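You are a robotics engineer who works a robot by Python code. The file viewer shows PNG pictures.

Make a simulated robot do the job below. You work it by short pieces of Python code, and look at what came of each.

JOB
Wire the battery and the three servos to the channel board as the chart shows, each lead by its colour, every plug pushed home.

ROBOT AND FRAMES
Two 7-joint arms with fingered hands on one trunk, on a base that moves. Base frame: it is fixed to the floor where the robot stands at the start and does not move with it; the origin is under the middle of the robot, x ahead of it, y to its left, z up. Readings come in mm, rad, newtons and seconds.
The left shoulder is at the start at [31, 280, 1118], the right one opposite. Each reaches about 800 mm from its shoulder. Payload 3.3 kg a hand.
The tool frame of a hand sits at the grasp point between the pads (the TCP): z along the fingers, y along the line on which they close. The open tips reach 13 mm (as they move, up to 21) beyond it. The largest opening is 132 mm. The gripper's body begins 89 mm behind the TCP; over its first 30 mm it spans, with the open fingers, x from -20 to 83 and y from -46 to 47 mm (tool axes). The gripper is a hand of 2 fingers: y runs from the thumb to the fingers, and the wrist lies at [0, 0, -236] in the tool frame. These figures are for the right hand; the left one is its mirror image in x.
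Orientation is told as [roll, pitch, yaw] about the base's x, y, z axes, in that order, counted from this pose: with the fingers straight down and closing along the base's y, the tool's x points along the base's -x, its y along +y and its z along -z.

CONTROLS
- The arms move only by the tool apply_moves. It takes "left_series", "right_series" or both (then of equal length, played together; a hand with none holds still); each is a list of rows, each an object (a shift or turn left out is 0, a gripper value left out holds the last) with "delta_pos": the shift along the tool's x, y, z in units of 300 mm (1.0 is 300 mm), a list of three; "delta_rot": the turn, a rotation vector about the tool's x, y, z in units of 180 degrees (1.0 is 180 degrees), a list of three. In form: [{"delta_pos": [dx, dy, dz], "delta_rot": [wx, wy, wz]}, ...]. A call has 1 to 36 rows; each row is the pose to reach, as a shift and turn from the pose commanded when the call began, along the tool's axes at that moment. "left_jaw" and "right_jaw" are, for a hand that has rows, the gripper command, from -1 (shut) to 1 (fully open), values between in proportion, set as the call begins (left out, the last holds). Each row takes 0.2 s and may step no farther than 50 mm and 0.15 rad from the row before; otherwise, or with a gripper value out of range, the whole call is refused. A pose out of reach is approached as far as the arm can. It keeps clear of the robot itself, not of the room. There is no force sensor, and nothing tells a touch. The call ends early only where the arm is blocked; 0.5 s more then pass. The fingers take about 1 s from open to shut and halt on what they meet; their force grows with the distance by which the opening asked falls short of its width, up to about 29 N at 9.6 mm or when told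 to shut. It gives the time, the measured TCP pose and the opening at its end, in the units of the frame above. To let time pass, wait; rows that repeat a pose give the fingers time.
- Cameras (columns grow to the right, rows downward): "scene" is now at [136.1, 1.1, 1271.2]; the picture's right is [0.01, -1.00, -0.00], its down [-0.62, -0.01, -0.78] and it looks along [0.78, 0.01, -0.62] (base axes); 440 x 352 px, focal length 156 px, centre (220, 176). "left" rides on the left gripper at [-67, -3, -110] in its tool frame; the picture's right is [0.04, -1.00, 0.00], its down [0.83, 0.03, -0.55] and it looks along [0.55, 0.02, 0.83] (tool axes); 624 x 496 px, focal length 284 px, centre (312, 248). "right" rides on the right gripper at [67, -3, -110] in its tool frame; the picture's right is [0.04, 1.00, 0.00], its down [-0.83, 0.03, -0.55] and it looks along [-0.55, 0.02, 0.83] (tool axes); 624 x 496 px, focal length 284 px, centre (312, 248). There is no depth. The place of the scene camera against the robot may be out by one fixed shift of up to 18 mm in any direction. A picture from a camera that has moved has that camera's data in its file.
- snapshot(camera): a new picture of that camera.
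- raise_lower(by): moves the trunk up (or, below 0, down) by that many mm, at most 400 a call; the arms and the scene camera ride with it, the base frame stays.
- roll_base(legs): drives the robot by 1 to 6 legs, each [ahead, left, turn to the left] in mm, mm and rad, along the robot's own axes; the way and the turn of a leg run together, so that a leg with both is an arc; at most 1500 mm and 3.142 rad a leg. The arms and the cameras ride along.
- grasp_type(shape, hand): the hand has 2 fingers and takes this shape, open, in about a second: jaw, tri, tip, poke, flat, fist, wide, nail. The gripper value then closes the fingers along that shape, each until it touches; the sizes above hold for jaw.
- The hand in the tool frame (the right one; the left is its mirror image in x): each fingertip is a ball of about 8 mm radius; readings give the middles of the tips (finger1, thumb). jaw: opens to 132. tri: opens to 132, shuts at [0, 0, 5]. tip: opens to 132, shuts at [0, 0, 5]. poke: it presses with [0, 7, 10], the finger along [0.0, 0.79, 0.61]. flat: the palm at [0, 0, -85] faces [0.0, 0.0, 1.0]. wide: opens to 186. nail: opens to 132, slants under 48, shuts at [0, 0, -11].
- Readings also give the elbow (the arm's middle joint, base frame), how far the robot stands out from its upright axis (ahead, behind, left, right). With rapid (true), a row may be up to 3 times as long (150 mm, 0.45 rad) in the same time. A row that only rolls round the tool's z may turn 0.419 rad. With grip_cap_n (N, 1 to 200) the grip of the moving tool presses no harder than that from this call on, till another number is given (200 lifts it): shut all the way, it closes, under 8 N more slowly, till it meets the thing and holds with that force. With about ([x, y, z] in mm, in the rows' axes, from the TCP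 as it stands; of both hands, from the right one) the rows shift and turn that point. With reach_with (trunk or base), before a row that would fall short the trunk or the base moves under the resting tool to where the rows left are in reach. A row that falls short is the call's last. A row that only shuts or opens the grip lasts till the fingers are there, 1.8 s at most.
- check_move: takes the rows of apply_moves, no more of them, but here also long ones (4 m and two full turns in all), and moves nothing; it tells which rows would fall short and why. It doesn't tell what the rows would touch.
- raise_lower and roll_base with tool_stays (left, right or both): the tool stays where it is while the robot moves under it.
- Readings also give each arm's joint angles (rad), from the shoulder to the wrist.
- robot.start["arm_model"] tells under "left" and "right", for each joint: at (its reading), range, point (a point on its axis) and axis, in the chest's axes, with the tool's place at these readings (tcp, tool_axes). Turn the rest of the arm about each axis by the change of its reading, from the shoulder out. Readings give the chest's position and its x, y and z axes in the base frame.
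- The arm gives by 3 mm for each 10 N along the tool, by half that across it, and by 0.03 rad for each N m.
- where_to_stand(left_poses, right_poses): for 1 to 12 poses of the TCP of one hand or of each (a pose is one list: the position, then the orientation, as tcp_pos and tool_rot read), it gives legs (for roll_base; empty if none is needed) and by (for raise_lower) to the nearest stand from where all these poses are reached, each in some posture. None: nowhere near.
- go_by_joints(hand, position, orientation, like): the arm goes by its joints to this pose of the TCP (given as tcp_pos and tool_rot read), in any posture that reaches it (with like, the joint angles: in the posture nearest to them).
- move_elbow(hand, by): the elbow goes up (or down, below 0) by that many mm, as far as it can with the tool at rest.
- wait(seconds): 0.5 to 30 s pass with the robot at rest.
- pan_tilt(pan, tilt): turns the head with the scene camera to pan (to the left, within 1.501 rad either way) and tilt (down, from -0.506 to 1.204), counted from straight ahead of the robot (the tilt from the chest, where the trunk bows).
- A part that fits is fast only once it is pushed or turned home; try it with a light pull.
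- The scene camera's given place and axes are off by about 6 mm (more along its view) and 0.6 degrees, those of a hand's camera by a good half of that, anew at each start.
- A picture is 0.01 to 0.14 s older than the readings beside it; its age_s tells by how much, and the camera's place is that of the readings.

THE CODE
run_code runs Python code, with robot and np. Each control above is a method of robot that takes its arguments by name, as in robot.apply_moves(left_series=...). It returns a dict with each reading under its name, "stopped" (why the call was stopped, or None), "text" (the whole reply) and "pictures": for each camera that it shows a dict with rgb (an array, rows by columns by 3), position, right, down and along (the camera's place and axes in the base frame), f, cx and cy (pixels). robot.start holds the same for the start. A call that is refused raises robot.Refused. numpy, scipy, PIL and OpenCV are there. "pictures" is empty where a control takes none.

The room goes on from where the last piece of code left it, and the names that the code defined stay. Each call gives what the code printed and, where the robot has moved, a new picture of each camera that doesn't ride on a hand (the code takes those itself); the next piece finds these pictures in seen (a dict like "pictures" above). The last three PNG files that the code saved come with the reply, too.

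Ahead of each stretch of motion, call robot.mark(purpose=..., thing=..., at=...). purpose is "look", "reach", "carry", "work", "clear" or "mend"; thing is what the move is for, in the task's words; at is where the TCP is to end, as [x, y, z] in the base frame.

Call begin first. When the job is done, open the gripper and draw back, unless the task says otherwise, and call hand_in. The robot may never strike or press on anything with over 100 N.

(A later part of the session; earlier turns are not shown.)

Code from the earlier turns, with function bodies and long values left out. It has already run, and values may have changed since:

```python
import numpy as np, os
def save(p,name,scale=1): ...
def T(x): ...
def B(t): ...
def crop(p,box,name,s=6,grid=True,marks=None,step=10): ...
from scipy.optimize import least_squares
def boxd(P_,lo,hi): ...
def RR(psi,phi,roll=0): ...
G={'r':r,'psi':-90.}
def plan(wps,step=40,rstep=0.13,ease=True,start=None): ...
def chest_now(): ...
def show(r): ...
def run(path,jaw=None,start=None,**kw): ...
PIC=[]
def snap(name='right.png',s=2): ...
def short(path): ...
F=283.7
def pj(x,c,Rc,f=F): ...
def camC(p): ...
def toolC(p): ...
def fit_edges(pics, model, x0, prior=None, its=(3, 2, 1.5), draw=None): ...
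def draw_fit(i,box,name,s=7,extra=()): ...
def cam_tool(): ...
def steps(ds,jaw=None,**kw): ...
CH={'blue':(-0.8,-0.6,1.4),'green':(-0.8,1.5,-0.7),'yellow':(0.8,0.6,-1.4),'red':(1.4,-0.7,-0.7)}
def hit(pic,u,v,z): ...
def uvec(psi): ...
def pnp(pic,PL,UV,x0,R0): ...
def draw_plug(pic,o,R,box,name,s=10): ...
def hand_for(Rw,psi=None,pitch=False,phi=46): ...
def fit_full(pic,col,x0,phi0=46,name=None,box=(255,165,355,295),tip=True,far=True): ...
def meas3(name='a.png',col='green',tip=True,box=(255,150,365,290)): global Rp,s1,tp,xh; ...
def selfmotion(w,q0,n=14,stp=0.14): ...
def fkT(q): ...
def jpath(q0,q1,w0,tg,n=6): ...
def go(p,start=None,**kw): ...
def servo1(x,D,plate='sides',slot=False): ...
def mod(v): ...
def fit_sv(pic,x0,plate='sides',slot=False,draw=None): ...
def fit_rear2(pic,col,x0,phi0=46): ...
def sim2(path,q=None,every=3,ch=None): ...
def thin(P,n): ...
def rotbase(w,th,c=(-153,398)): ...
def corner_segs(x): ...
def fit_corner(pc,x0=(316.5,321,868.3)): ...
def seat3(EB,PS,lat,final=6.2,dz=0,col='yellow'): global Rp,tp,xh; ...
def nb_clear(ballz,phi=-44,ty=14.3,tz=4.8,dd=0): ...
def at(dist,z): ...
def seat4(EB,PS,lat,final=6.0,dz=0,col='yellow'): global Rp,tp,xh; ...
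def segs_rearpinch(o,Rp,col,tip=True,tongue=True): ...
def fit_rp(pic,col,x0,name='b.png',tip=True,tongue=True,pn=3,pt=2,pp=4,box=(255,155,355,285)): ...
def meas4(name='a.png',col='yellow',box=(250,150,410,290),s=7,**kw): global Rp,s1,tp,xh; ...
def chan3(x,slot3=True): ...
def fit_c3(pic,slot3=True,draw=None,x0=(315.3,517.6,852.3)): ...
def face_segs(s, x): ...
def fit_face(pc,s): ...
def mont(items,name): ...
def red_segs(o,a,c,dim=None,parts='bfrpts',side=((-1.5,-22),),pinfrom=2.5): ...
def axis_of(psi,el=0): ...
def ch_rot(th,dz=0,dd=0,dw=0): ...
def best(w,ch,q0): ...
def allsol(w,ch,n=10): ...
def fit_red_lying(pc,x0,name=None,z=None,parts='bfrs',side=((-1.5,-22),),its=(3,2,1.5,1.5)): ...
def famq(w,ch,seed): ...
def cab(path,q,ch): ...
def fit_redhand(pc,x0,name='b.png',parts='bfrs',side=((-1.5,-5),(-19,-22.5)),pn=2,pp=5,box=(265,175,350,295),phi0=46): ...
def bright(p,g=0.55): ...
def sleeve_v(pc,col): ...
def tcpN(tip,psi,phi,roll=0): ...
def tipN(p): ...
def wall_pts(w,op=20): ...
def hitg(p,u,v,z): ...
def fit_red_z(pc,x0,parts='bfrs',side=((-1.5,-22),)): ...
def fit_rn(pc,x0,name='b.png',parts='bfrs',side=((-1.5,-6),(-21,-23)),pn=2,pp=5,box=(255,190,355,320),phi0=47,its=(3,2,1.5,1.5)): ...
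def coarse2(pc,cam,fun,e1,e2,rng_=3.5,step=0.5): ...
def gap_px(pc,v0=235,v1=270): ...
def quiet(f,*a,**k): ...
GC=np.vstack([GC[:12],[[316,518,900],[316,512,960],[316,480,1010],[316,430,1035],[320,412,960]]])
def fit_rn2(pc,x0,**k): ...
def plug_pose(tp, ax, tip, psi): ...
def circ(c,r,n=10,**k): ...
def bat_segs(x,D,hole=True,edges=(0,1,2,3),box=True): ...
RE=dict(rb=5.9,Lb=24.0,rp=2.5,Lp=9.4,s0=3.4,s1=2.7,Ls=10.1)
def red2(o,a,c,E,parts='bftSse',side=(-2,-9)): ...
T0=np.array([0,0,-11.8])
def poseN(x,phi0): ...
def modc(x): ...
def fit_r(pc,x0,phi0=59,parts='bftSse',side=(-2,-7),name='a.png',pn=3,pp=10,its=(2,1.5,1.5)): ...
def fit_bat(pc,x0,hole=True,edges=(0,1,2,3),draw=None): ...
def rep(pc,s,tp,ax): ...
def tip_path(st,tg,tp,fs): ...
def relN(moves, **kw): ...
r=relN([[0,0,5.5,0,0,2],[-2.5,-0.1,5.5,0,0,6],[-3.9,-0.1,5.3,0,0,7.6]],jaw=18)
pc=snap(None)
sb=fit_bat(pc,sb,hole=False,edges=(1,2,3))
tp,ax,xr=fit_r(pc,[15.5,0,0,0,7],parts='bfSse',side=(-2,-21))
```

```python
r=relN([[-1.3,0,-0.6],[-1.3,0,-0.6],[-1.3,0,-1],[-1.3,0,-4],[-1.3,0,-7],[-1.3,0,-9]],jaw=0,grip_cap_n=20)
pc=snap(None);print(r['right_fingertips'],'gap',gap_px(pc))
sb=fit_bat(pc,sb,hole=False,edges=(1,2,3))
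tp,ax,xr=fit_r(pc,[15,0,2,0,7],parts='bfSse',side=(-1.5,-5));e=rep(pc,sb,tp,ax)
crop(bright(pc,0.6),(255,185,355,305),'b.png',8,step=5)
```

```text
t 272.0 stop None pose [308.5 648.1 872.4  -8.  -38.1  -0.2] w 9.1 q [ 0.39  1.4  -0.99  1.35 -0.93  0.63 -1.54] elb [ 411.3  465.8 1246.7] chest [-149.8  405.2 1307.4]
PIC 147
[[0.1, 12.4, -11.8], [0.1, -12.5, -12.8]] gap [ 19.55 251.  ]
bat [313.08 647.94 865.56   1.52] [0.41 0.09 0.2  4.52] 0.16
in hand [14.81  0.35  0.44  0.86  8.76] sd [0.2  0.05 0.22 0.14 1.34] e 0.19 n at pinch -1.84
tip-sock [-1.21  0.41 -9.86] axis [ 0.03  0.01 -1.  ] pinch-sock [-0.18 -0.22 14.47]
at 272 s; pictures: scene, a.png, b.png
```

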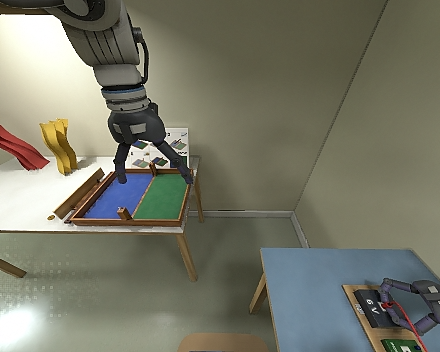

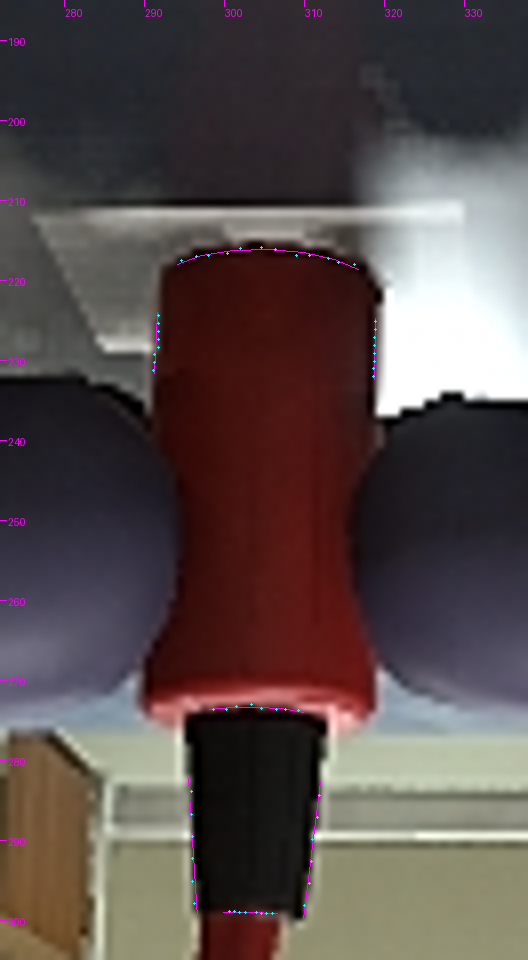

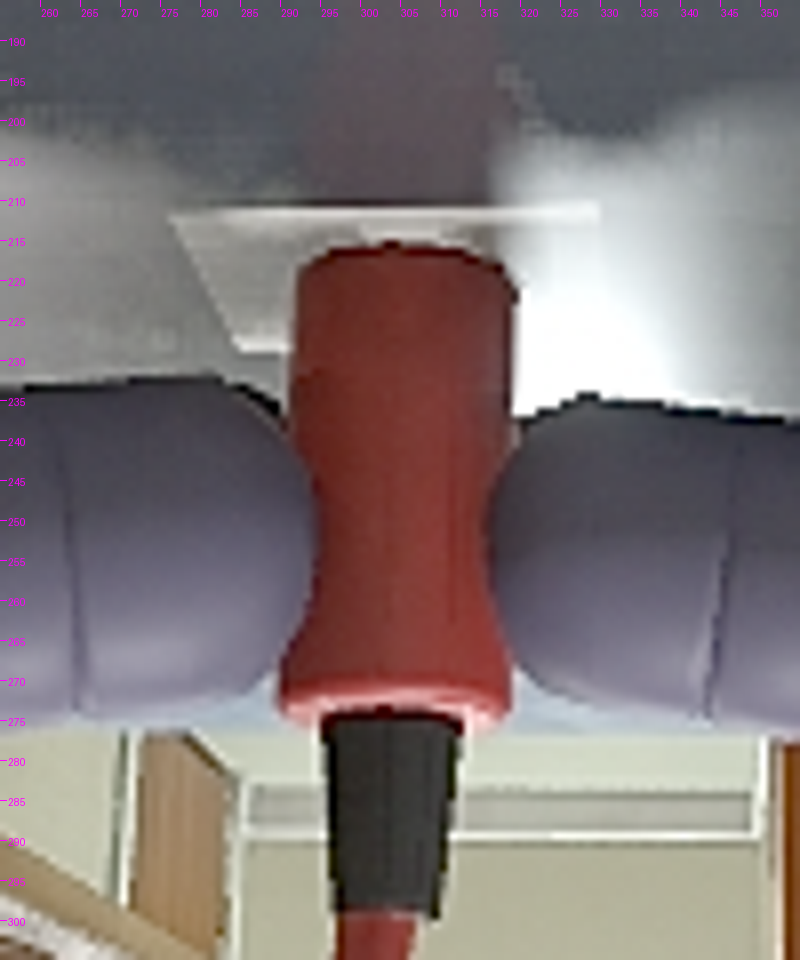

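```python
r=relN([[0.2,0,3],[0.3,0,5.3],[0.3,0,6.5]])
pc=snap(None);print(r['right_fingertips'],'gap',gap_px(pc))
sb=fit_bat(pc,sb,hole=False,edges=(1,2,3))
tp,ax,xr=fit_r(pc,xr,parts='bfSse',side=(-1.5,-5),name=None);e=rep(pc,sb,tp,ax)
def stand_fit(pc,s,parts='bfSse',side=(-1.5,-5),name=None):
    cam=camC(pc)
    def pose(x): a=np.array([x[3],x[4],-1.]);return s+x[:3],a/np.linalg.norm(a)
    x,sd,e=fit_edges([(pc,cam)],lambda x:[red2(*pose(x),cam[0],RE,parts,side)],np.r_[0,0,0.5,0,0],prior=lambda x:np.r_[x[0]/0.05,x[3]/0.01],its=(3,2,1.5,1.5))
    print('standing',x.round(2),sd.round(2),round(e,2))
    if name: c=pj(s+[0,0,12],*cam).astype(int);draw_fit(0,(c[0]-45,c[1]-45,c[0]+45,c[1]+60),name,8)
    return x
for i in (146,147,len(PIC)-1):
    s_,_=quiet(fit_bat,PIC[i],sb,hole=False,edges=(1,2,3));stand_fit(PIC[i],s_)
crop(bright(pc,0.6),(255,185,355,305),'b.png',8,step=5)
```

```text
t 272.8 stop None pose [309.3 646.4 872.9  -8.  -38.   -0.2] w 7.8 q [ 0.38  1.41 -0.98  1.37 -0.92  0.62 -1.52] elb [ 410.6  466.2 1249.9] chest [-148.7  406.2 1305.9]
PIC 148
[[0.7, 11.0, -12.2], [-0.1, -12.3, -12.5]] gap [ 19.06 251.  ]
bat [314.73 646.57 866.78   1.76] [0.39 0.08 0.19 4.22] 0.19
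in hand [15.51  0.54  0.4   0.99  7.18] sd [0.24 0.05 0.25 0.14 1.28] e 0.24 n at pinch -1.56
tip-sock [-1.28  0.46 -9.57] axis [ 0.01  0.01 -1.  ] pinch-sock [ 0.08 -0.36 15.46]
standing [-0.02 -0.06  2.43 -0.01  0.01] [0.05 0.05 0.08 0.01 0.  ] 0.18
standing [-0.19  0.12  0.31 -0.01  0.02] [0.26 0.07 0.14 0.01 0.  ] 0.4
standing [-0.09  0.12  0.51 -0.02  0.02] [0.13 0.06 0.17 0.02 0.  ] 0.38
at 273 s; pictures: scene, b.png
```

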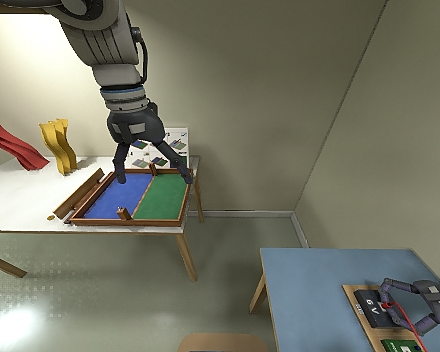

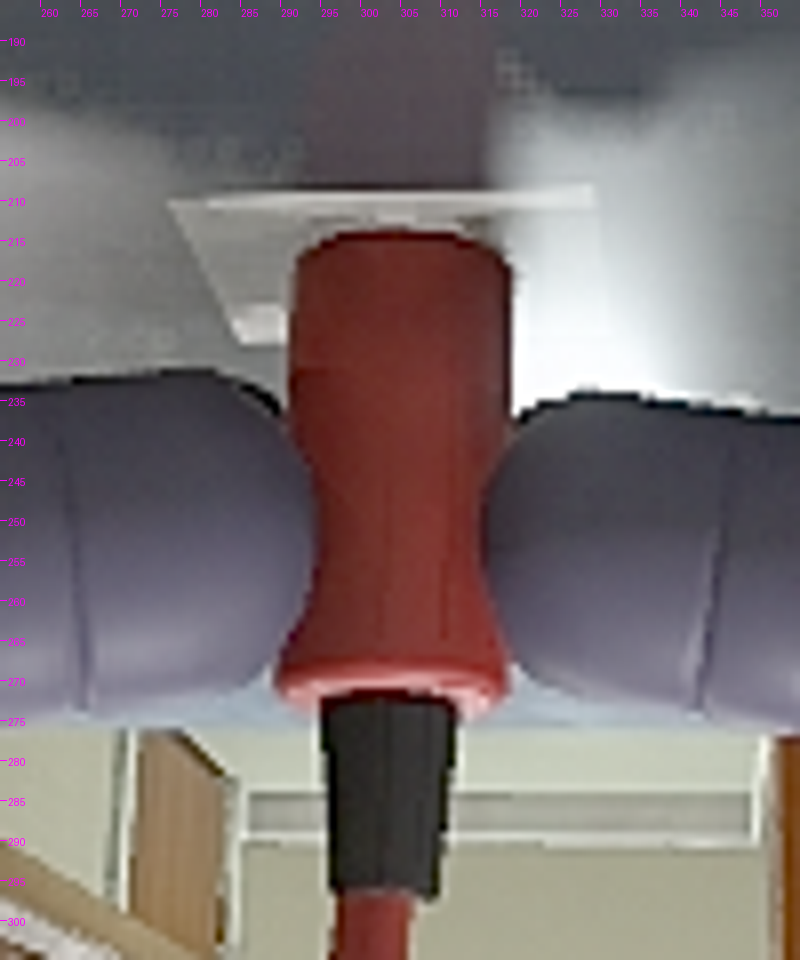

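```python
pl=robot.snapshot(camera='left')['pictures']['left'];sc=robot.snapshot(camera='scene')['pictures']['scene']
mont([(pl,(524,110,624,300),5),(sc,(340,262,440,352),8)],'a.png');save(PIC[-1],'right.png',2)
```

```text
at 273 s; pictures: tmp_.png, a.png, right.png
```

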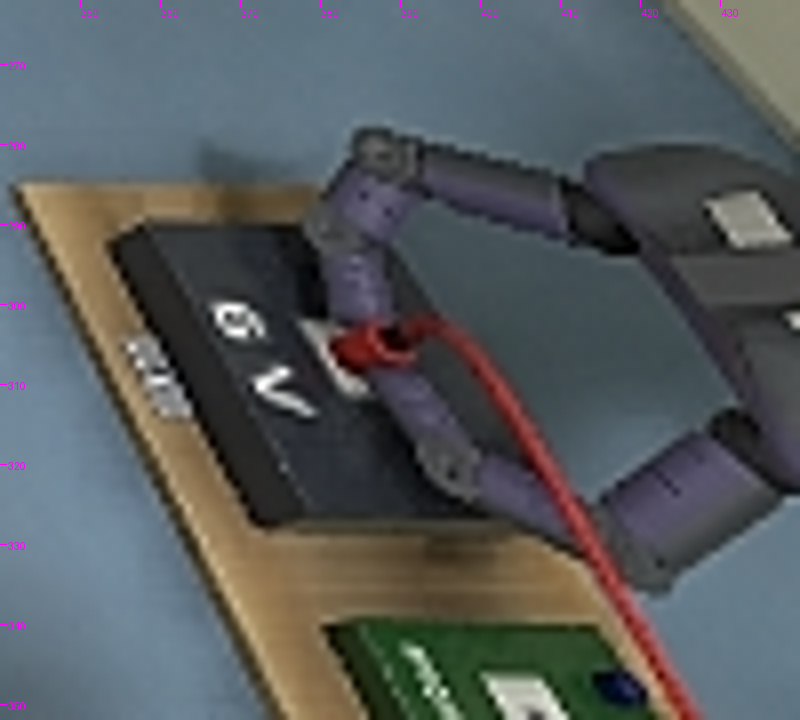

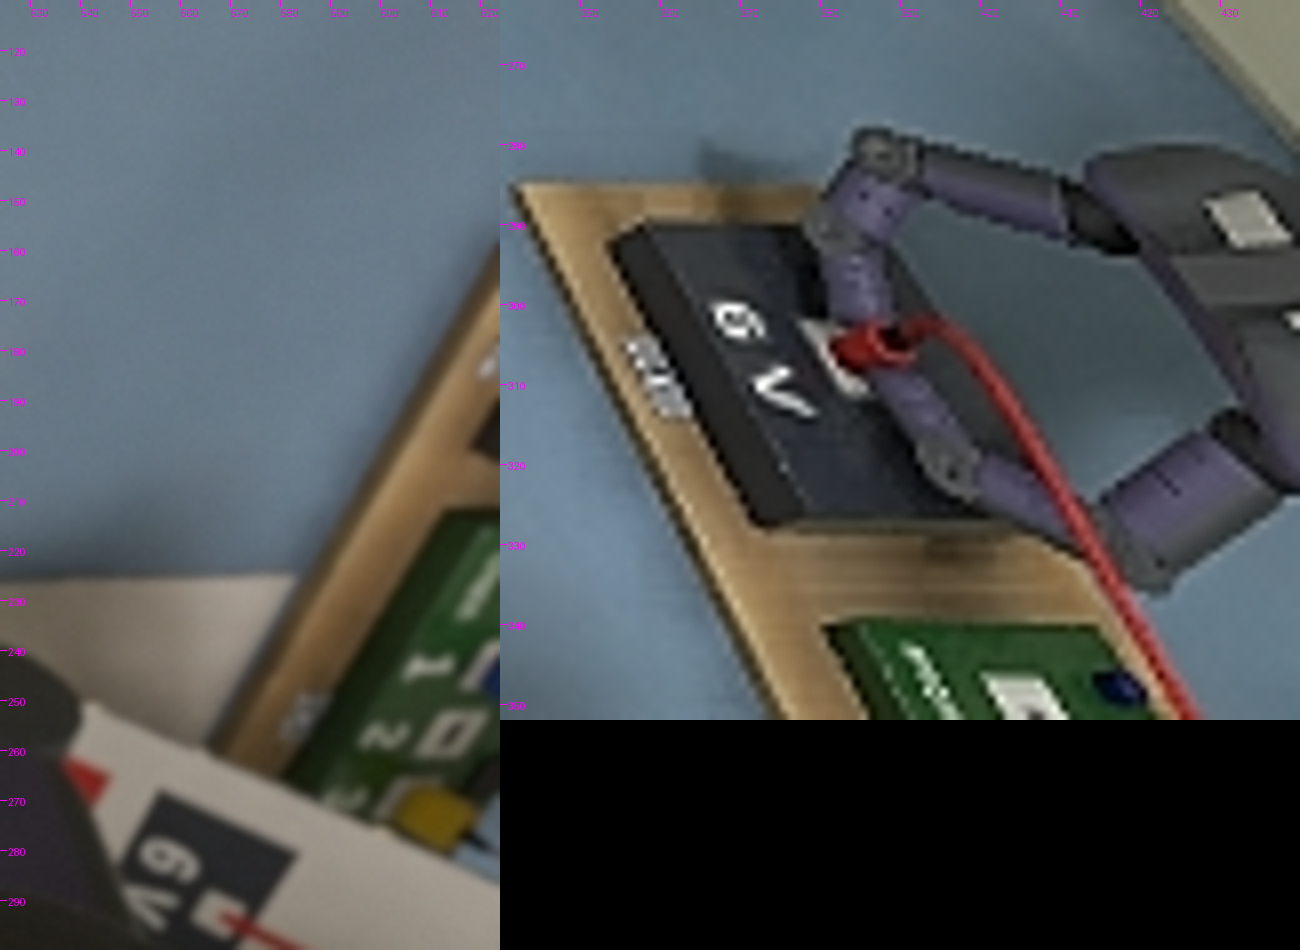

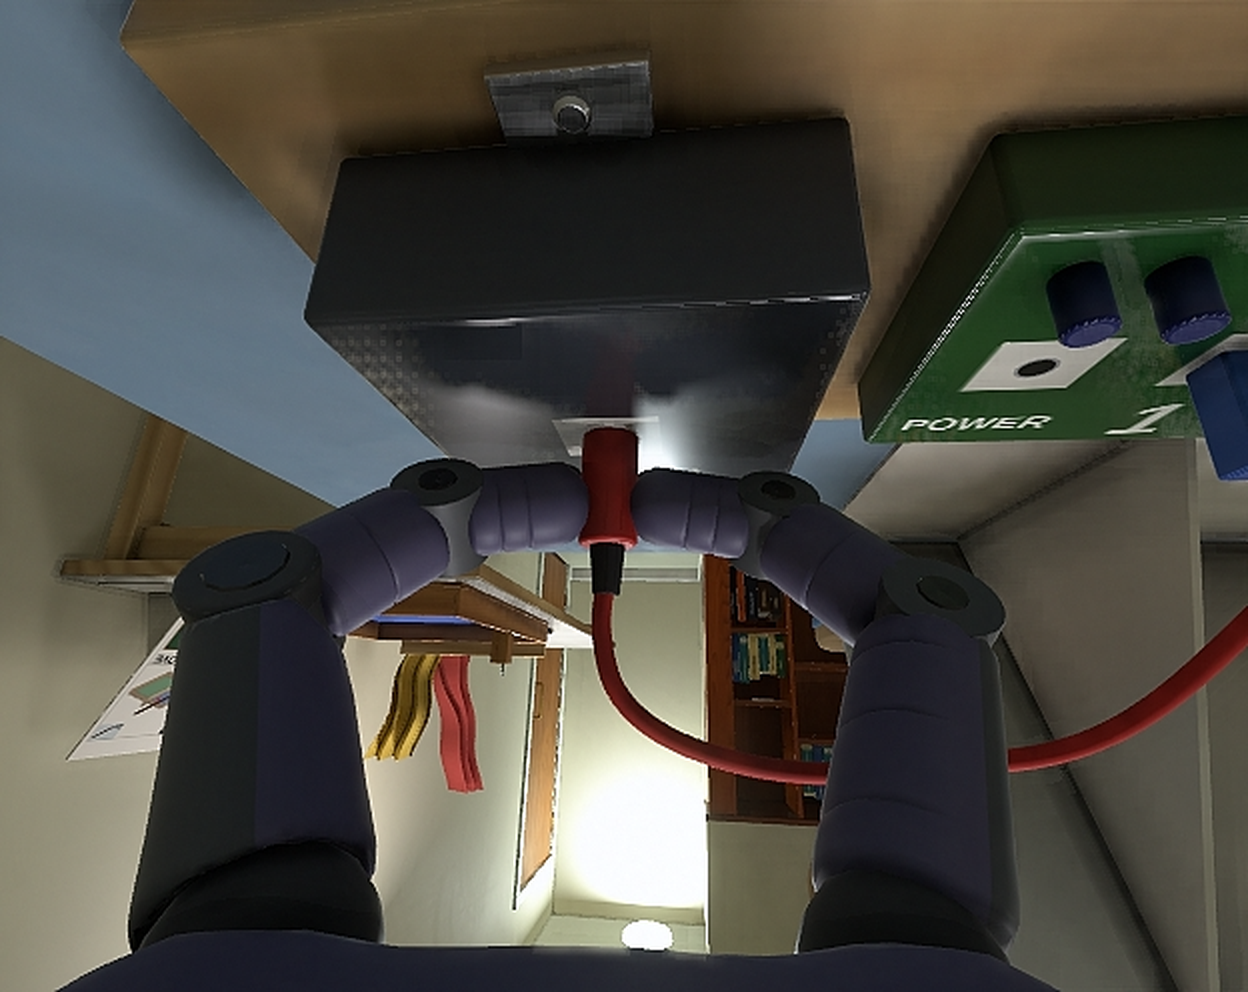

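```python
st=toolC(PIC[-1])
p=np.vstack([[st,st+[10,-1,3,0,0,0]],plan([st+[45,-5,12,-2,3,0],[420,610,930,-28,-10],[455,545,945,-52,15]],start=st+[10,-1,3,0,0,0],step=40,rstep=0.14)])
print(len(p),short(p));q=sim2(p,every=3)
```

```text
12 every row is in reach
0 [308. 647. 873.  -8. -38.  -0.] [ 0.45  1.41 -1.06  1.37 -0.91  0.63 -1.51] err 0.0 mg 0.56 board (20, 18)
3 [380. 634. 900. -14. -28.  -0.] [ 0.56  1.57 -1.17  1.41 -0.89  0.59 -1.42] err 0.0 mg 0.58 board (60, 17)
6 [420. 610. 930. -28. -10.   0.] [ 0.46  1.79 -1.06  1.75 -0.86  0.23 -1.01] err 0.0 mg 0.61 wall (75, 16)
9 [448. 570. 943. -44.   7.   0.] [ 0.15  1.84 -0.77  1.89 -1.01  0.01 -0.59] err 0.001 mg 0.46 wall (86, 16)
11 [455. 545. 945. -52.  15.   0.] [-0.17  1.9  -0.55  1.91 -1.03 -0.01 -0.36] err 0.0 mg 0.43 wall (96, 16)
worst margin 0.4 clear (20, 'board', 0)
at 273 s; pictures: scene
```

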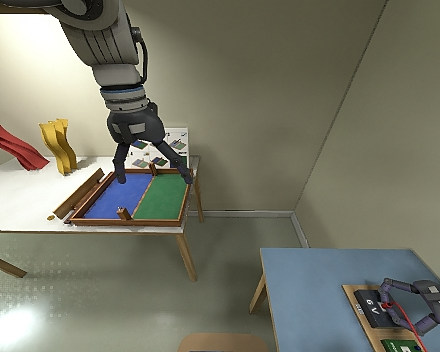

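```python
p=np.vstack([[st,st+[10,-1,3,0,0,0]],plan([st+[45,-5,12,-2,3,0],[420,610,930,-28,-10],[448,565,945,-44,7]],start=st+[10,-1,3,0,0,0],step=40,rstep=0.14)])
robot.mark(purpose='clear',thing='red plug in the battery',at=list(B(p[-1][:3])))
r=go(p,jaw=24)
pc=snap('right.png');print(toolC(pc).round(1))
```

```text
t 276.9 stop None pose [448.4 565.3 946.1 -44.1   6.7   0.1] w 23.8 q [ 0.35  1.84 -0.92  1.9  -1.05 -0.01 -0.61] elb [ 415.   423.2 1367.6] chest [-148.   405.1 1307.7]
PIC 149
[446.1 566.1 945.  -44.    6.6   0.2]
at 277 s; pictures: scene, right.png
```

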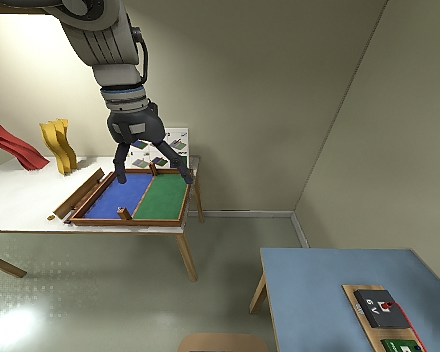

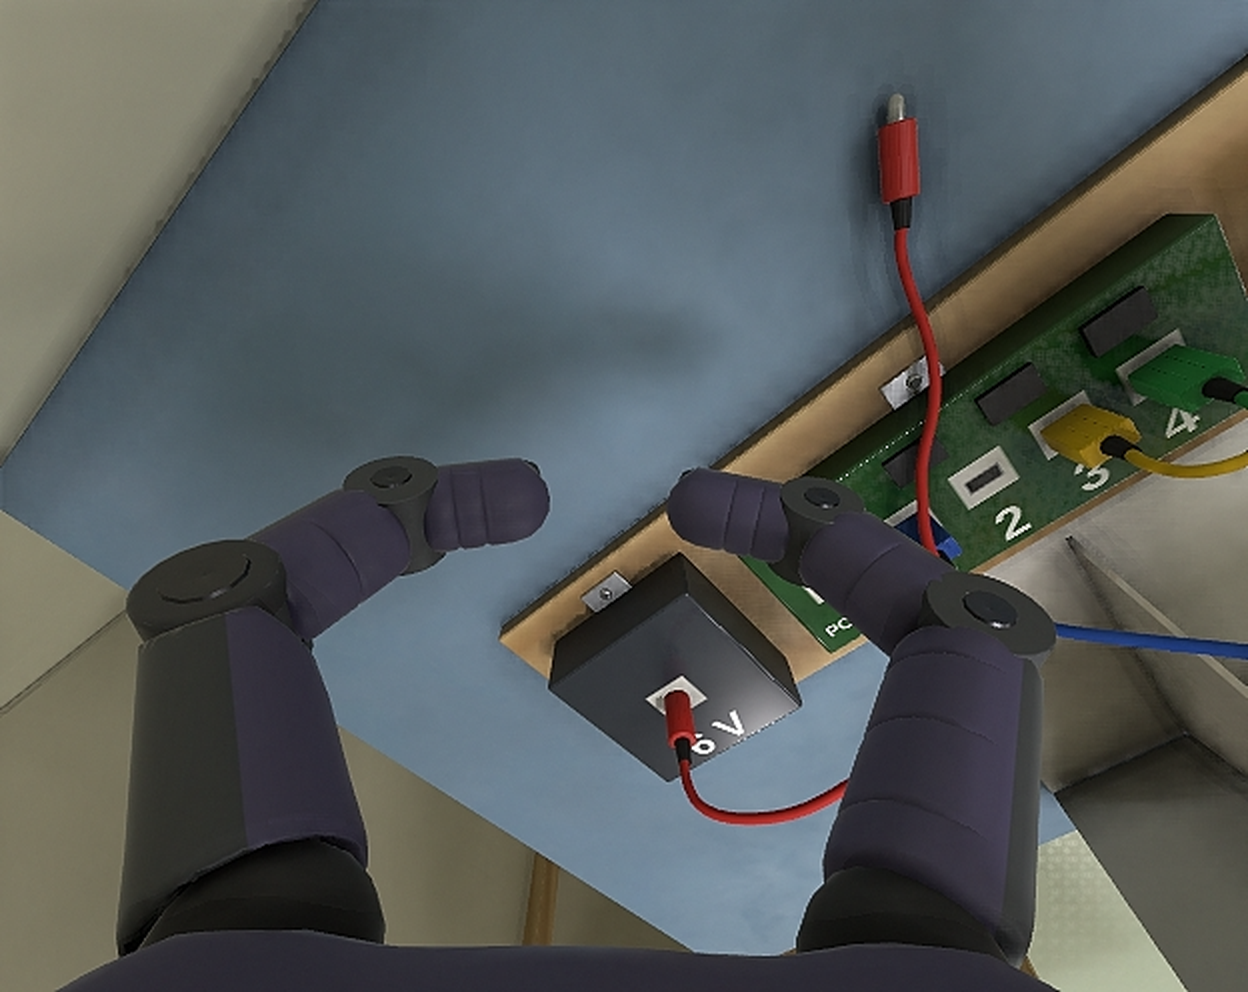

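```python
pc=PIC[-1];A_=hit(pc,448.7,62,826);B_=hit(pc,450.5,100,826);ps=np.degrees(np.arctan2(*(A_-B_)[[1,0]]));print(A_,B_,ps)
xl=fit_red_lying(pc,np.r_[A_[:2],ps],'a.png',z=826);xz=fit_red_z(pc,xl)
# trace the cable: a spline from the battery plug to the loose plug, fitted to red pixels in three views
from scipy.interpolate import splprep,splev,CubicSpline
from scipy.spatial import cKDTree
def redpix(p,box=None):
    im=np.asarray(p['rgb']).astype(float);m_=(im[...,0]>1.8*im[...,1])&(im[...,0]>1.8*im[...,2])&(im[...,0]>45)
    v,u=np.where(m_);P_=np.c_[u+0.5,v+0.5]
    if box: P_=P_[(P_[:,0]>box[0])&(P_[:,0]<box[2])&(P_[:,1]>box[1])&(P_[:,1]<box[3])]
    return P_
e0=np.array([314.5,647,900.]);e1=np.r_[xl[:2],826]-uvec(xl[2])*34
views=[(camC(PIC[149]),np.vstack([redpix(PIC[149],(440,115,480,280)),redpix(PIC[149],(335,382,430,420))])),(camC(PIC[148]),redpix(PIC[148],(290,300,420,400))),(camC(PIC[148]),redpix(PIC[148],(500,290,624,400)))]
def curve(x):
    K=np.vstack([e0,e0+[0,0,12],x.reshape(-1,3),e1-uvec(xl[2])*12,e1]);t=np.r_[0,np.cumsum(np.linalg.norm(np.diff(K,axis=0),axis=1))];return CubicSpline(t,K)(np.linspace(0,t[-1],600))
def res(x):
    Cv=curve(x);o=[]
    for cam_,P_ in views:
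        q=(Cv-cam_[0])@cam_[1];uv=np.array([312,248])+F*q[:,:2]/np.maximum(q[:,2:],5);o.append(cKDTree(uv).query(P_[::6])[0]/3)
    Lc=np.linalg.norm(np.diff(Cv,axis=0),axis=1).sum();o.append([(Lc-285)/8]);o.append(np.diff(Cv[::20],2,axis=0).ravel()/1.0);return np.concatenate(o)
x0=np.array([[318,625,945],[330,585,945],[350,545,910],[375,510,865],[400,480,832]],float).ravel()
s_=least_squares(res,x0,loss='soft_l1');RC=curve(s_.x);print(RC[::50].round(),np.linalg.norm(np.diff(RC,axis=0),axis=1).sum())
```

```text
[441.61 440.46 826.  ] [419.85 451.15 826.  ] -26.152883887735552
red [442.26 440.39 -25.59] [0.07 0.09 0.46] 0.24
z-free [442.66 441.07 -25.47 827.81] [0.2  0.32 0.44 0.84] 0.21
[[314. 647. 900.]
 [316. 560. 922.]
 [284. 506. 837.]
 [223. 536. 722.]
 [156. 613. 642.]
 [106. 696. 658.]
 [126. 734. 748.]
 [228. 707. 837.]
 [350. 643. 904.]
 [428. 571. 932.]
 [395. 519. 902.]
 [323. 492. 840.]] 1382.8038647480148
at 277 s; pictures: a.png
```

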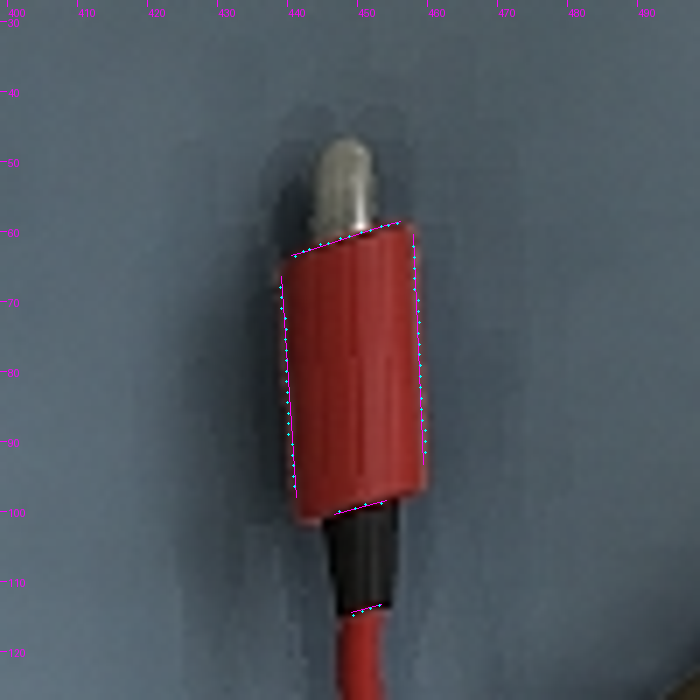

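```python
ct,cr=cam_tool()
def tool_at(u,v,x):
    d=cr@np.array([(u-312)/F,(v-248)/F,1]);return ct+d*(x-ct[0])/d[0]
for nm,(u,v),x in (('L dip',(219,239.5),10),('R dip',(387,244),10),('L pip',(123,282),12),('R pip',(470,296),12),('L ball',(273.5,251),0),('R ball',(337,254),0)): print(nm,tool_at(u,v,x).round(1))
def finger_pts(op=8):
    P_=[];y=op/2+8.7;dy=y-12.7
    for sg in (1,-1):
        b=np.array([0,sg*y,-11.8]);d_=np.array([0,sg*(35+dy),-14.5]);pp=np.array([0,sg*(55.5+dy*0.6),-42]);mc=np.array([0,sg*36,-92])
        for f in np.linspace(0,1,8): P_.append((*(b+(d_-b)*f),9,0))
        for f in np.linspace(0,1,8): P_.append((*(d_+(pp-d_)*f),10,1))
        for f in np.linspace(0,1,8): P_.append((*(pp+(mc-pp)*f),11,2))
        for c_,r_,hl in ((d_,9.5,10),(pp,12,12)):
            for t in np.linspace(0,2*np.pi,16,endpoint=False):
                for x in (-hl,0,hl): P_.append((x,c_[1]+r_*np.cos(t),c_[2]+r_*np.sin(t),0,3))
    return np.array(P_)
def pow_clear(psi,phi,h,roll=0,op=8,off=(0,0)):
    R=RR(psi,phi,roll);FP=finger_pts(op);X=np.array([off[0],off[1],h])+(FP[:,:3]-T0)@R.T;rad=FP[:,3]
    def cyl(c,r_,z1): return np.hypot(np.maximum(np.hypot(X[:,0]-c[0],X[:,1]-c[1])-r_,0),np.maximum(X[:,2]-z1,0))-rad
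    D=dict(blue=boxd(X,[-5,-48.3,0],[5,-30.9,23.4])-rad,bcab=cyl((0,-39.6),3.5,90),caps=np.minimum(cyl((27,9.3),4.5,10),cyl((27,-5.7),4.5,10)),bat=boxd(X,[-45,47,-20],[42,130,13.7])-rad,top=X[:,2]-rad,red=cyl((0,89),6,90))
    return {k:round(float(v.min()),1) for k,v in D.items()}
for h in (26,19,15.5):
    for ps in (-50,-42,-34,34,42,50): print(h,ps,pow_clear(ps,-35,h))
```

```text
L dip [ 10.  -31.7 -19.9]
R dip [ 10.   30.9 -18.2]
L pip [ 12.  -50.7 -47.4]
R pip [ 12.   48.1 -47.8]
L ball [  0.  -13.  -11.3]
R ball [  0.   13.3 -11.6]
26 -50 {'blue': 9.2, 'bcab': 3.2, 'caps': 6.0, 'bat': 18.6, 'top': 14.7, 'red': 53.5}
26 -42 {'blue': 5.5, 'bcab': 2.1, 'caps': 8.1, 'bat': 16.4, 'top': 14.7, 'red': 48.8}
26 -34 {'blue': 3.3, 'bcab': 1.6, 'caps': 10.7, 'bat': 13.8, 'top': 14.7, 'red': 44.7}
26 34 {'blue': 4.4, 'bcab': 6.8, 'caps': 12.9, 'bat': 8.7, 'top': 14.7, 'red': 14.3}
26 42 {'blue': 8.0, 'bcab': 11.4, 'caps': 10.2, 'bat': 11.0, 'top': 14.7, 'red': 15.6}
26 50 {'blue': 12.1, 'bcab': 16.1, 'caps': 7.9, 'bat': 14.0, 'top': 14.7, 'red': 13.7}
19 -50 {'blue': 8.3, 'bcab': 3.2, 'caps': 0.1, 'bat': 14.4, 'top': 7.7, 'red': 53.5}
19 -42 {'blue': 3.9, 'bcab': 2.1, 'caps': 3.1, 'bat': 11.9, 'top': 7.7, 'red': 48.8}
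19 -34 {'blue': 0.0, 'bcab': 1.6, 'caps': 6.2, 'bat': 10.1, 'top': 7.7, 'red': 44.7}
19 34 {'blue': 2.6, 'bcab': 6.8, 'caps': 8.2, 'bat': 5.0, 'top': 7.7, 'red': 14.3}
19 42 {'blue': 6.8, 'bcab': 11.4, 'caps': 5.5, 'bat': 7.6, 'top': 7.7, 'red': 15.6}
19 50 {'blue': 11.0, 'bcab': 16.1, 'caps': 2.8, 'bat': 10.9, 'top': 7.7, 'red': 13.7}
15.5 -50 {'blue': 8.3, 'bcab': 3.2, 'caps': -0.6, 'bat': 12.9, 'top': 4.2, 'red': 53.5}
15.5 -42 {'blue': 3.9, 'bcab': 2.1, 'caps': 1.8, 'bat': 9.9, 'top': 4.2, 'red': 48.8}
15.5 -34 {'blue': 0.0, 'bcab': 1.6, 'caps': 3.9, 'bat': 7.8, 'top': 4.2, 'red': 44.7}
15.5 34 {'blue': 2.6, 'bcab': 6.8, 'caps': 6.5, 'bat': 4.3, 'top': 4.2, 'red': 14.3}
15.5 42 {'blue': 6.8, 'bcab': 11.4, 'caps': 3.4, 'bat': 6.3, 'top': 4.2, 'red': 15.6}
15.5 50 {'blue': 11.0, 'bcab': 16.1, 'caps': 1.2, 'bat': 8.5, 'top': 4.2, 'red': 13.7}
at 277 s; pictures: none, as the robot has not moved
```

```python
POW=np.array([315,557.7,852.3]);st=toolC(PIC[-1]);ch=chest_now();q0=G['r']['right_joint angles']
c=np.r_[xl[:2],0]-uvec(xl[2])*12
pk=tcpN([c[0],c[1],828.5],xl[2],12);hv=pk+[0,0,20,0,0,0]
p1=np.vstack([plan([[440,475,890,-30,11],hv],start=st),pk])
RCB=np.array([[315,647,880],[315,647,900],[315,647,925]],float);GC=np.vstack([GC[:17],RCB])
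def chain(lay,psL,psF,phP=60,phF=-35,mid=None,verbose=False):
    dn=tcpN([*lay,829],psL,12);m_=tcpN([480,600,850],(xl[2]+psL)/2,15)
    p2=plan([pk+[4,4,14,0,0,0],m_,dn+[0,-5,12,-2,0,0],dn],start=pk,step=42,rstep=0.14)
    p3=np.array([tcpN([*lay,831],psL,ph) for ph in np.linspace(12,phP,7)[1:]]+[tcpN([*lay,827.5],psL,phP)])
    up=tcpN(POW+[3,2,38],psF,phF)
    p4=plan([tcpN([lay[0]-8,lay[1]-8,862],psL+(psF-psL)*0.1,phP-10),tcpN(mid or [430,630,915],(psL+psF)/2,15),tcpN([345,570,905],psF,phF+10),up],start=p3[-1],step=48,rstep=0.143)
    q=q0;out=[]
    for P_ in (p1,p2,p3,p4):
        cb=min(cab(P_[::2],q,ch))
        q,t=quiet(sim2,P_,q=q);out.append((len(P_),t[13:18],cb[:3]))
    al=np.vstack([p1[1::2],p2[1::2],p2[-1:],p3[1::2],p4])
    print(lay,psL,psF,out,q,short(al)[:150]);return p2,p3,p4
for lay,psL in (([500,700],-10),([490,740],58),([500,725],0)):
    for psF in (38,30): chain(lay,psL,psF)
```

```text
[500, 700] -10 38 [(6, '0.46 ', (32, 11, 15)), (8, '0.35 ', (47, 11, 14)), (7, '0.27 ', (32, 11, 19)), (14, '0.07 ', (31, 18, 19))] [ 1.09  1.35 -1.74  1.44 -1.28  0.48 -2.22] every row is in reach
[500, 700] -10 30 [(6, '0.46 ', (32, 11, 15)), (8, '0.35 ', (47, 11, 14)), (7, '0.27 ', (32, 11, 19)), (14, '0.05 ', (33, 18, 19))] [ 1.01  1.4  -1.67  1.46 -1.21  0.52 -2.11] every row is in reach
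[490, 740] 58 38 [(6, '0.46 ', (32, 11, 15)), (12, '0.25 ', (47, 11, 14)), (7, '0.25 ', (29, 10, 13)), (13, '0.14 ', (29, 18, 19))] [ 1.04  1.35 -1.66  1.43 -1.3   0.47 -2.23] every row is in reach
[490, 740] 58 30 [(6, '0.46 ', (32, 11, 15)), (12, '0.25 ', (47, 11, 14)), (7, '0.25 ', (29, 10, 13)), (13, '0.22 ', (31, 18, 19))] [ 0.95  1.4  -1.59  1.45 -1.23  0.51 -2.12] every row is in reach
[500, 725] 0 38 [(6, '0.46 ', (32, 11, 15)), (8, '0.37 ', (48, 11, 14)), (7, '0.44 ', (24, 11, 19)), (14, '0.1 c', (31, 18, 19))] [ 0.91  1.34 -1.49  1.41 -1.36  0.44 -2.26] every row is in reach
[500, 725] 0 30 [(6, '0.46 ', (32, 11, 15)), (8, '0.37 ', (48, 11, 14)), (7, '0.44 ', (24, 11, 19)), (13, '0.16 ', (31, 18, 19))] [ 0.82  1.4  -1.42  1.44 -1.27  0.48 -2.14] every row is in reach
at 277 s; pictures: scene
```

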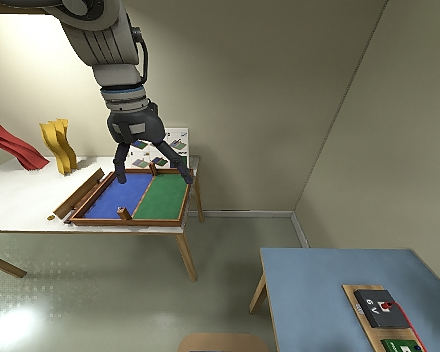

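```python
def bm(w,ch,seeds):
    o=[]
    for s in seeds:
        o+=famq(w,ch,s)
        if o: break
    return max(o,key=lambda o:o[0]) if o else (None,None,None)
for th in (0,0.25):
  for dw in (0,100,200):
    for dz in (0,50):
        ch=ch_rot(th,dz=dz,dw=dw)
        o=[bm(tcpN(POW+[2,2,24],36,-36,ro),ch,[[1.0,1.35,-1.7,1.44,-1.0,0.48,-2.2]]) for ro in (-7,0,7)]
        l=bm(tcpN([490,740,828],58,60),ch,[[0.6,1.1,-2.1,1.1,0.7,-0.5,-2.6]]);k=bm(pk,ch,[[0,1.8,-1.2,1.8,-0.4,-0.1,-1]])
        print(th,dw,dz,[x_[0] for x_ in o],o[1][2],'lay',l[0],l[2],'pick',k[0])
```

```text
0 0 0 [0.33, 0.37, 0.44] [ 1.37  1.29 -2.2   1.42 -1.06  0.61 -2.13] lay 0.31 [ 0.71  1.12 -2.26  1.25  0.81 -0.72 -2.65] pick 0.6
0 0 50 [0.42, 0.48, 0.56] [ 1.11  1.17 -2.09  1.23 -0.94  0.65 -2.15] lay 0.46 [ 0.49  0.95 -2.07  0.92  0.74 -0.63 -2.54] pick 0.78
0 100 0 [0.38, 0.47, 0.72] [ 0.17  1.57 -1.08  1.68 -1.    0.44 -2.19] lay 0.2 [ 0.39  1.17 -2.21  1.31  1.18 -0.73 -2.8 ] pick 0.6
0 100 50 [0.55, 0.62, 0.72] [ 0.76  1.42 -1.84  1.51 -0.84  0.47 -2.19] lay 0.4 [ 0.28  0.99 -2.16  1.    1.05 -0.73 -2.59] pick 0.78
0 200 0 [0.67, 0.7, 0.73] [ 0.24  1.71 -1.59  1.82 -0.59  0.41 -2.23] lay 0.07 [-0.21  1.13 -1.74  1.23  1.39 -0.57 -2.93] pick 0.67
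0 200 50 [0.77, 0.77, 0.7] [ 0.29  1.54 -1.7   1.64 -0.53  0.41 -2.24] lay 0.22 [-0.26  0.94 -1.6   0.9   1.23 -0.48 -2.78] pick 0.75
0.25 0 0 [0.67, 0.89, 0.88] [-0.16  1.68 -1.08  1.62 -0.58  0.64 -2.  ] lay 0.4 [ 0.16  1.22 -2.01  1.25  1.07 -0.81 -2.56] pick 0.64
0.25 0 50 [0.71, 0.84, 0.93] [ 0.36  1.5  -1.58  1.43 -0.63  0.63 -2.07] lay 0.55 [ 0.09  1.03 -1.94  0.94  0.92 -0.78 -2.38] pick 0.82
0.25 100 0 [0.72, 0.74, 0.79] [ 0.17  1.73 -1.77  1.77 -0.24  0.53 -2.05] lay 0.16 [-0.57  1.09 -1.28  1.22  1.3  -0.59 -2.84] pick 0.63
0.25 100 50 [0.9, 0.92, 0.92] [-0.22  1.56 -1.41  1.59 -0.19  0.54 -2.02] lay 0.3 [-0.41  0.91 -1.42  0.87  1.17 -0.58 -2.65] pick 0.7
0.25 200 0 [0.69, 0.75, 0.72] [-0.31  1.62 -1.79  1.76  0.25  0.45 -2.08] lay 0.1 [-0.89  0.84 -0.94  1.05  1.36 -0.31 -2.89] pick 0.43
0.25 200 50 [0.87, 0.77, 0.77] [-0.38  1.47 -1.65  1.59  0.19  0.46 -2.04] lay 0.24 [-0.72  0.62 -0.87  0.63  1.22 -0.12 -2.77] pick 0.51
at 277 s; pictures: none, as the robot has not moved
```

```python
q=np.array(G['r']['right_joint angles'])
for th in np.linspace(0.05,0.25,5): q,t=quiet(sim2,[st],q=q,ch=ch_rot(th))
print(q);q0=q;ch=ch_rot(0.25)
def chain(lay,psL,psF,phP=60,phF=-35,mid=None):
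    dn=tcpN([*lay,829],psL,12);m_=tcpN([480,600,850],(xl[2]+psL)/2,15)
    p2=plan([pk+[4,4,14,0,0,0],m_,dn+[0,-5,12,-2,0,0],dn],start=pk,step=42,rstep=0.14)
    p3=np.array([tcpN([*lay,831],psL,ph) for ph in np.linspace(12,phP,7)[1:]]+[tcpN([*lay,827.5],psL,phP)])
    up=tcpN(POW+[3,2,38],psF,phF)
    p4=plan([tcpN([lay[0]-8,lay[1]-8,862],psL+(psF-psL)*0.1,phP-10),tcpN(mid or [430,630,915],(psL+psF)/2,15),tcpN([345,570,905],psF,phF+10),up],start=p3[-1],step=48,rstep=0.143)
    q=q0;out=[]
    for P_ in (p1,p2,p3,p4):
        cb=min(cab(P_[::2],q,ch))
        q,t=quiet(sim2,P_,q=q,ch=ch);out.append((len(P_),t[13:18],cb[:3],q.round(1).tolist()))
    print(lay,psL,psF,*out,sep='\n  ');return p2,p3,p4
for lay,psL in (([490,740],58),([500,725],0),([480,720],62)):
    chain(lay,psL,37)
print(G['r']['stands out'])
```

```text
[ 0.33  2.14 -1.58  2.01 -0.42  0.05 -0.6 ]
[490, 740]
  58
  37
  (6, '0.44 ', (32, 11, 15), [-0.2, 1.6, -1.8, 1.9, 0.3, -0.4, -0.9])
  (12, '0.55 ', (47, 11, 14), [0.1, 1.5, -1.1, 1.3, -0.4, 0.1, -2.4])
  (7, '0.32 ', (34, 10, 13), [-0.0, 1.2, -1.7, 1.2, 1.0, -0.7, -2.6])
  (13, '0.36 ', (29, 18, 19), [-0.1, 1.7, -1.2, 1.7, -0.6, 0.6, -2.0])
[500, 725]
  0
  37
  (6, '0.44 ', (32, 11, 15), [-0.2, 1.6, -1.8, 1.9, 0.3, -0.4, -0.9])
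  (8, '0.62 ', (48, 11, 14), [0.2, 1.5, -1.1, 1.2, -0.7, -0.0, -1.6])
  (7, '0.39 ', (24, 11, 19), [0.3, 1.1, -1.0, 1.2, -1.0, -1.3, -1.3])
  (14, '0.31 ', (31, 18, 19), [-0.1, 1.7, -1.2, 1.7, -0.6, 0.6, -2.0])
[480, 720]
  62
  37
  (6, '0.44 ', (32, 11, 15), [-0.2, 1.6, -1.8, 1.9, 0.3, -0.4, -0.9])
  (13, '0.55 ', (47, 11, 14), [0.0, 1.6, -1.2, 1.4, -0.2, 0.1, -2.5])
  (7, '0.26 ', (29, 11, 13), [-0.1, 1.2, -1.7, 1.2, 1.2, -0.7, -2.7])
  (13, '0.27 ', (29, 18, 19), [-0.1, 1.7, -1.1, 1.7, -0.6, 0.6, -2.0])
[472.0, 293.0, 372.0, 663.0]
at 277 s; pictures: none, as the robot has not moved
```

```python
c=np.r_[xl[:2],0]-uvec(xl[2])*13;hv=tcpN([c[0],c[1],850],xl[2],14)
robot.mark(purpose='reach',thing='red lead, loose plug',at=list(B(hv[:3])))
r=robot.roll_base(legs=[[0,0,0.25]],tool_stays='right');G['r']=r;show(r);print(r['robot x, y, heading'])
pc=snap(None);st=toolC(pc);print(st.round(1))
p=plan([[442,475,890,-30,12],hv],start=st);sim2(p,every=0);print(short(p))
```

```text
t 279.4 stop None pose [448.8 562.3 944.9 -44.2   6.8  -0.1] w 23.8 q [ 0.47  2.15 -1.62  2.   -0.53  0.06 -0.64] elb [ 382.3  495.7 1427.5] chest [-150.5  405.7 1308. ]
[239.3, 223.8, 2.016]
PIC 150
[447.1 563.9 945.6 -44.1   6.7  -0.1]
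worst margin 0.44 clear (24, 'board', 4)
every row is in reach
at 279 s; pictures: scene
```

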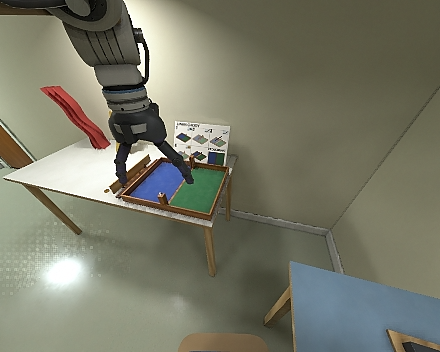

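```python
xl=fit_red_lying(pc,xl,None,z=826)
c=np.r_[xl[:2],0]-uvec(xl[2])*13;hv=tcpN([c[0],c[1],849],xl[2],14)
p=plan([[444,475,890,-30,12],hv],start=st)
r=go(p)
pc=snap('right.png');print(toolC(pc).round(1),tipN(pc).round(1),r['right_fingertips'])
cam=camC(pc)
def fit_free(pc,x0,side=(-2,-21),parts='bftSse',name='a.png',pe=6):
    cam=camC(pc);x0=np.array(x0,float)
    x1=x0.copy();x1[:3]+=coarse2(pc,cam,lambda d:red2(x0[:3]+d,axis_of(x0[3],x0[4]),cam[0],RE,'bfse',side),np.array([1.,0,0]),np.array([0,1.,0]),rng_=6,step=0.6)
    x,sd,e=fit_edges([(pc,cam)],lambda x:[red2(x[:3],axis_of(x[3],x[4]),cam[0],RE,parts,side)],x1,prior=lambda x:np.r_[(x[2]-x0[2])/2,(x[4]-x0[4])/pe],its=(3,2,1.5,1.5))
    print('plug',x.round(2),sd.round(2),round(e,2))
    if name: c=pj(x[:3]-10*uvec(x[3]),*cam).astype(int);draw_fit(0,(c[0]-50,c[1]-50,c[0]+50,c[1]+50),name,7)
    return x
xf=fit_free(pc,[xl[0],xl[1],826.3,xl[2],0])
```

```text
red [441.71 439.91 -25.74] [0.08 0.09 0.43] 0.24
t 281.5 stop None pose [433.3 445.3 839.4 -26.1  14.   -0.1] w 23.8 q [ 0.47  1.77 -2.31  1.97  0.14 -0.42 -1.02] elb [ 405.2  531.9 1330.6] chest [-150.3  404.7 1306.4]
PIC 151
[431.6 444.6 838.5 -26.1  13.9   0.1] [429.5 446.6 849.8] [[0.2, 19.8, -11.4], [0.5, -21.2, -10.8]]
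plug [441.06 440.42 824.48 -29.25 -12.44] [0.1  0.09 0.41 0.19 0.71] 0.47
at 282 s; pictures: scene, right.png, a.png
```

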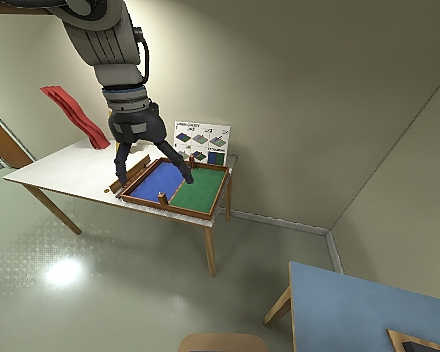

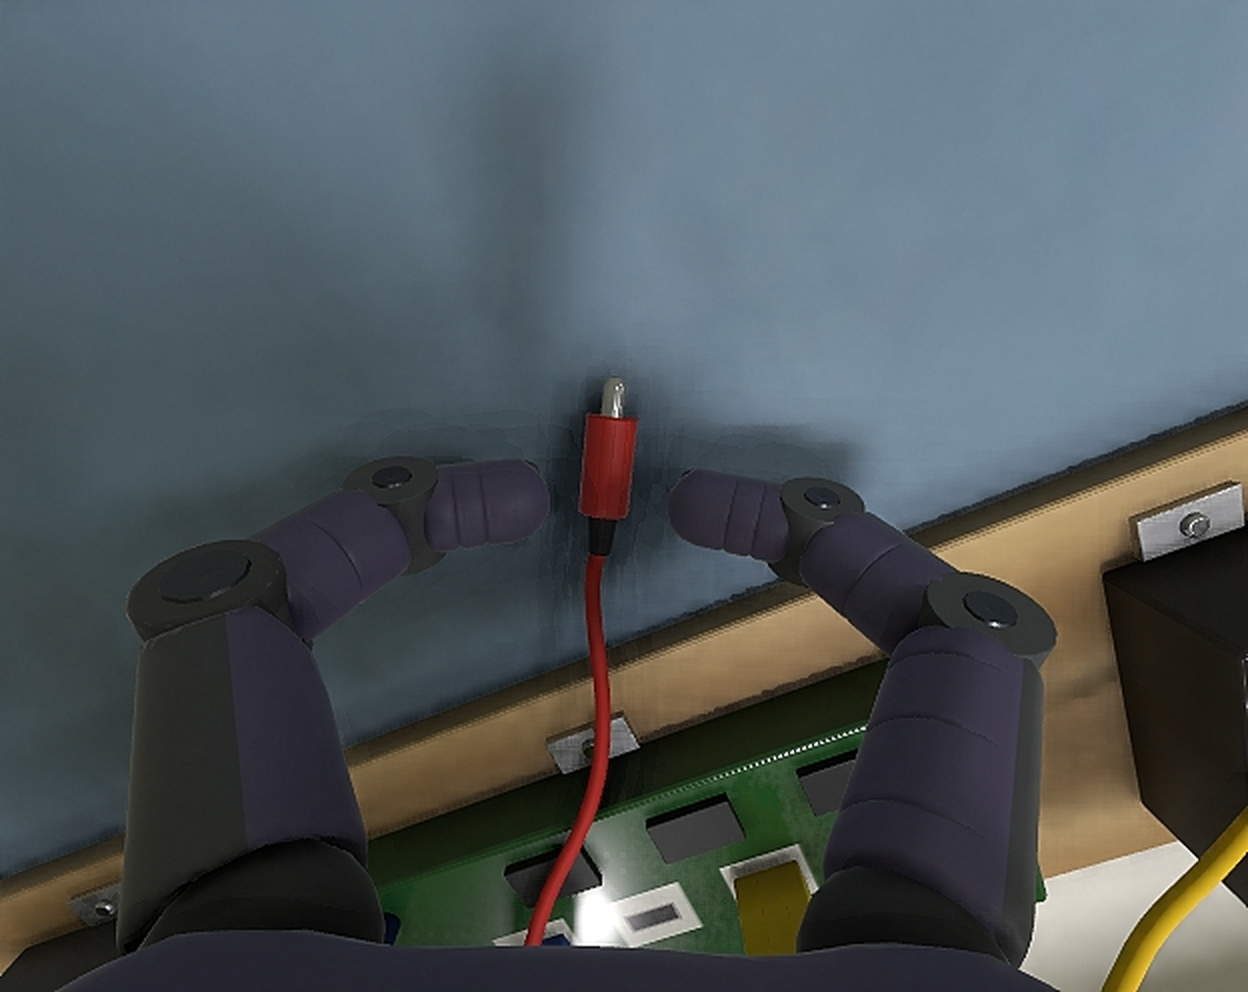

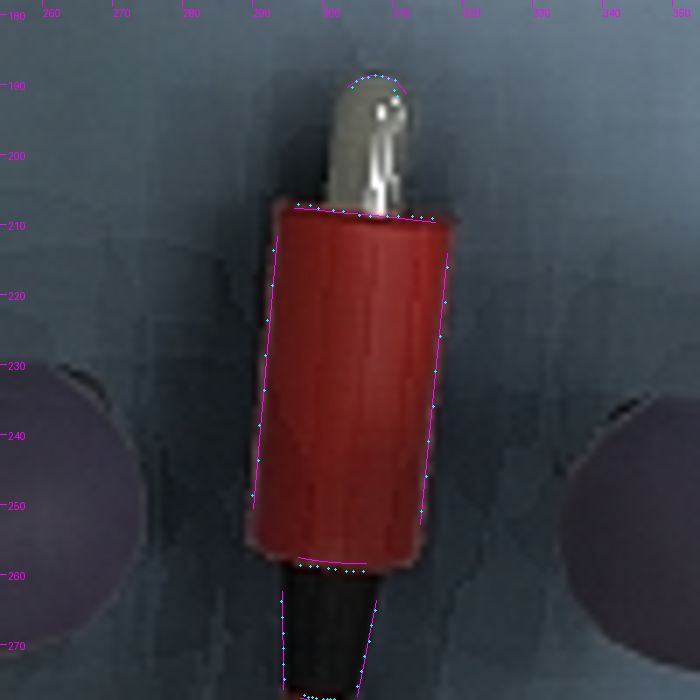

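```python
def red3(o,a,c,parts,side=(-2,-21)):
    S=red2(o,a,c,RE,parts,side)
    if 'R' in parts:
        v=c-o;m_=v-(v@a)*a;m_/=np.linalg.norm(m_);n=np.cross(a,m_);P_=[o-a*RE['Lb']+5.6*(m_*np.cos(t)+n*np.sin(t)) for t in np.radians(np.linspace(-24,24,3))]
        S+=[(P_[i],P_[i+1],dict(trim=0.2,n=3,chan=CH['red'])) for i in range(2)]
    return S
for i in (149,150,151):
    pc=PIC[i];cam=camC(pc)
    x,sd,e=fit_edges([(pc,cam)],lambda x:[red3(x[:3],axis_of(x[3],x[4]),cam[0],'bfSeRt')],np.r_[441.3,440.4,826,-29,-9],prior=lambda x:np.r_[(x[2]-826)/1.0],its=(3,2,1.5,1.5));print(i,x.round(2),sd.round(2),round(e,2))
    c=pj(x[:3]-12*uvec(x[3]),*cam).astype(int);draw_fit(0,(c[0]-40,c[1]-55,c[0]+40,c[1]+55),f'f{i}.png',8)
```

```text
149 [441.26 440.81 825.91 -30.22 -10.82] [0.13 0.24 0.6  0.43 0.82] 0.23
150 [441.18 440.58 826.77 -29.12  -8.13] [0.13 0.22 0.55 0.41 0.87] 0.19
151 [441.07 440.41 824.43 -29.26 -12.27] [0.1  0.09 0.36 0.19 0.65] 0.33
at 282 s; pictures: f149.png, f150.png, f151.png
```

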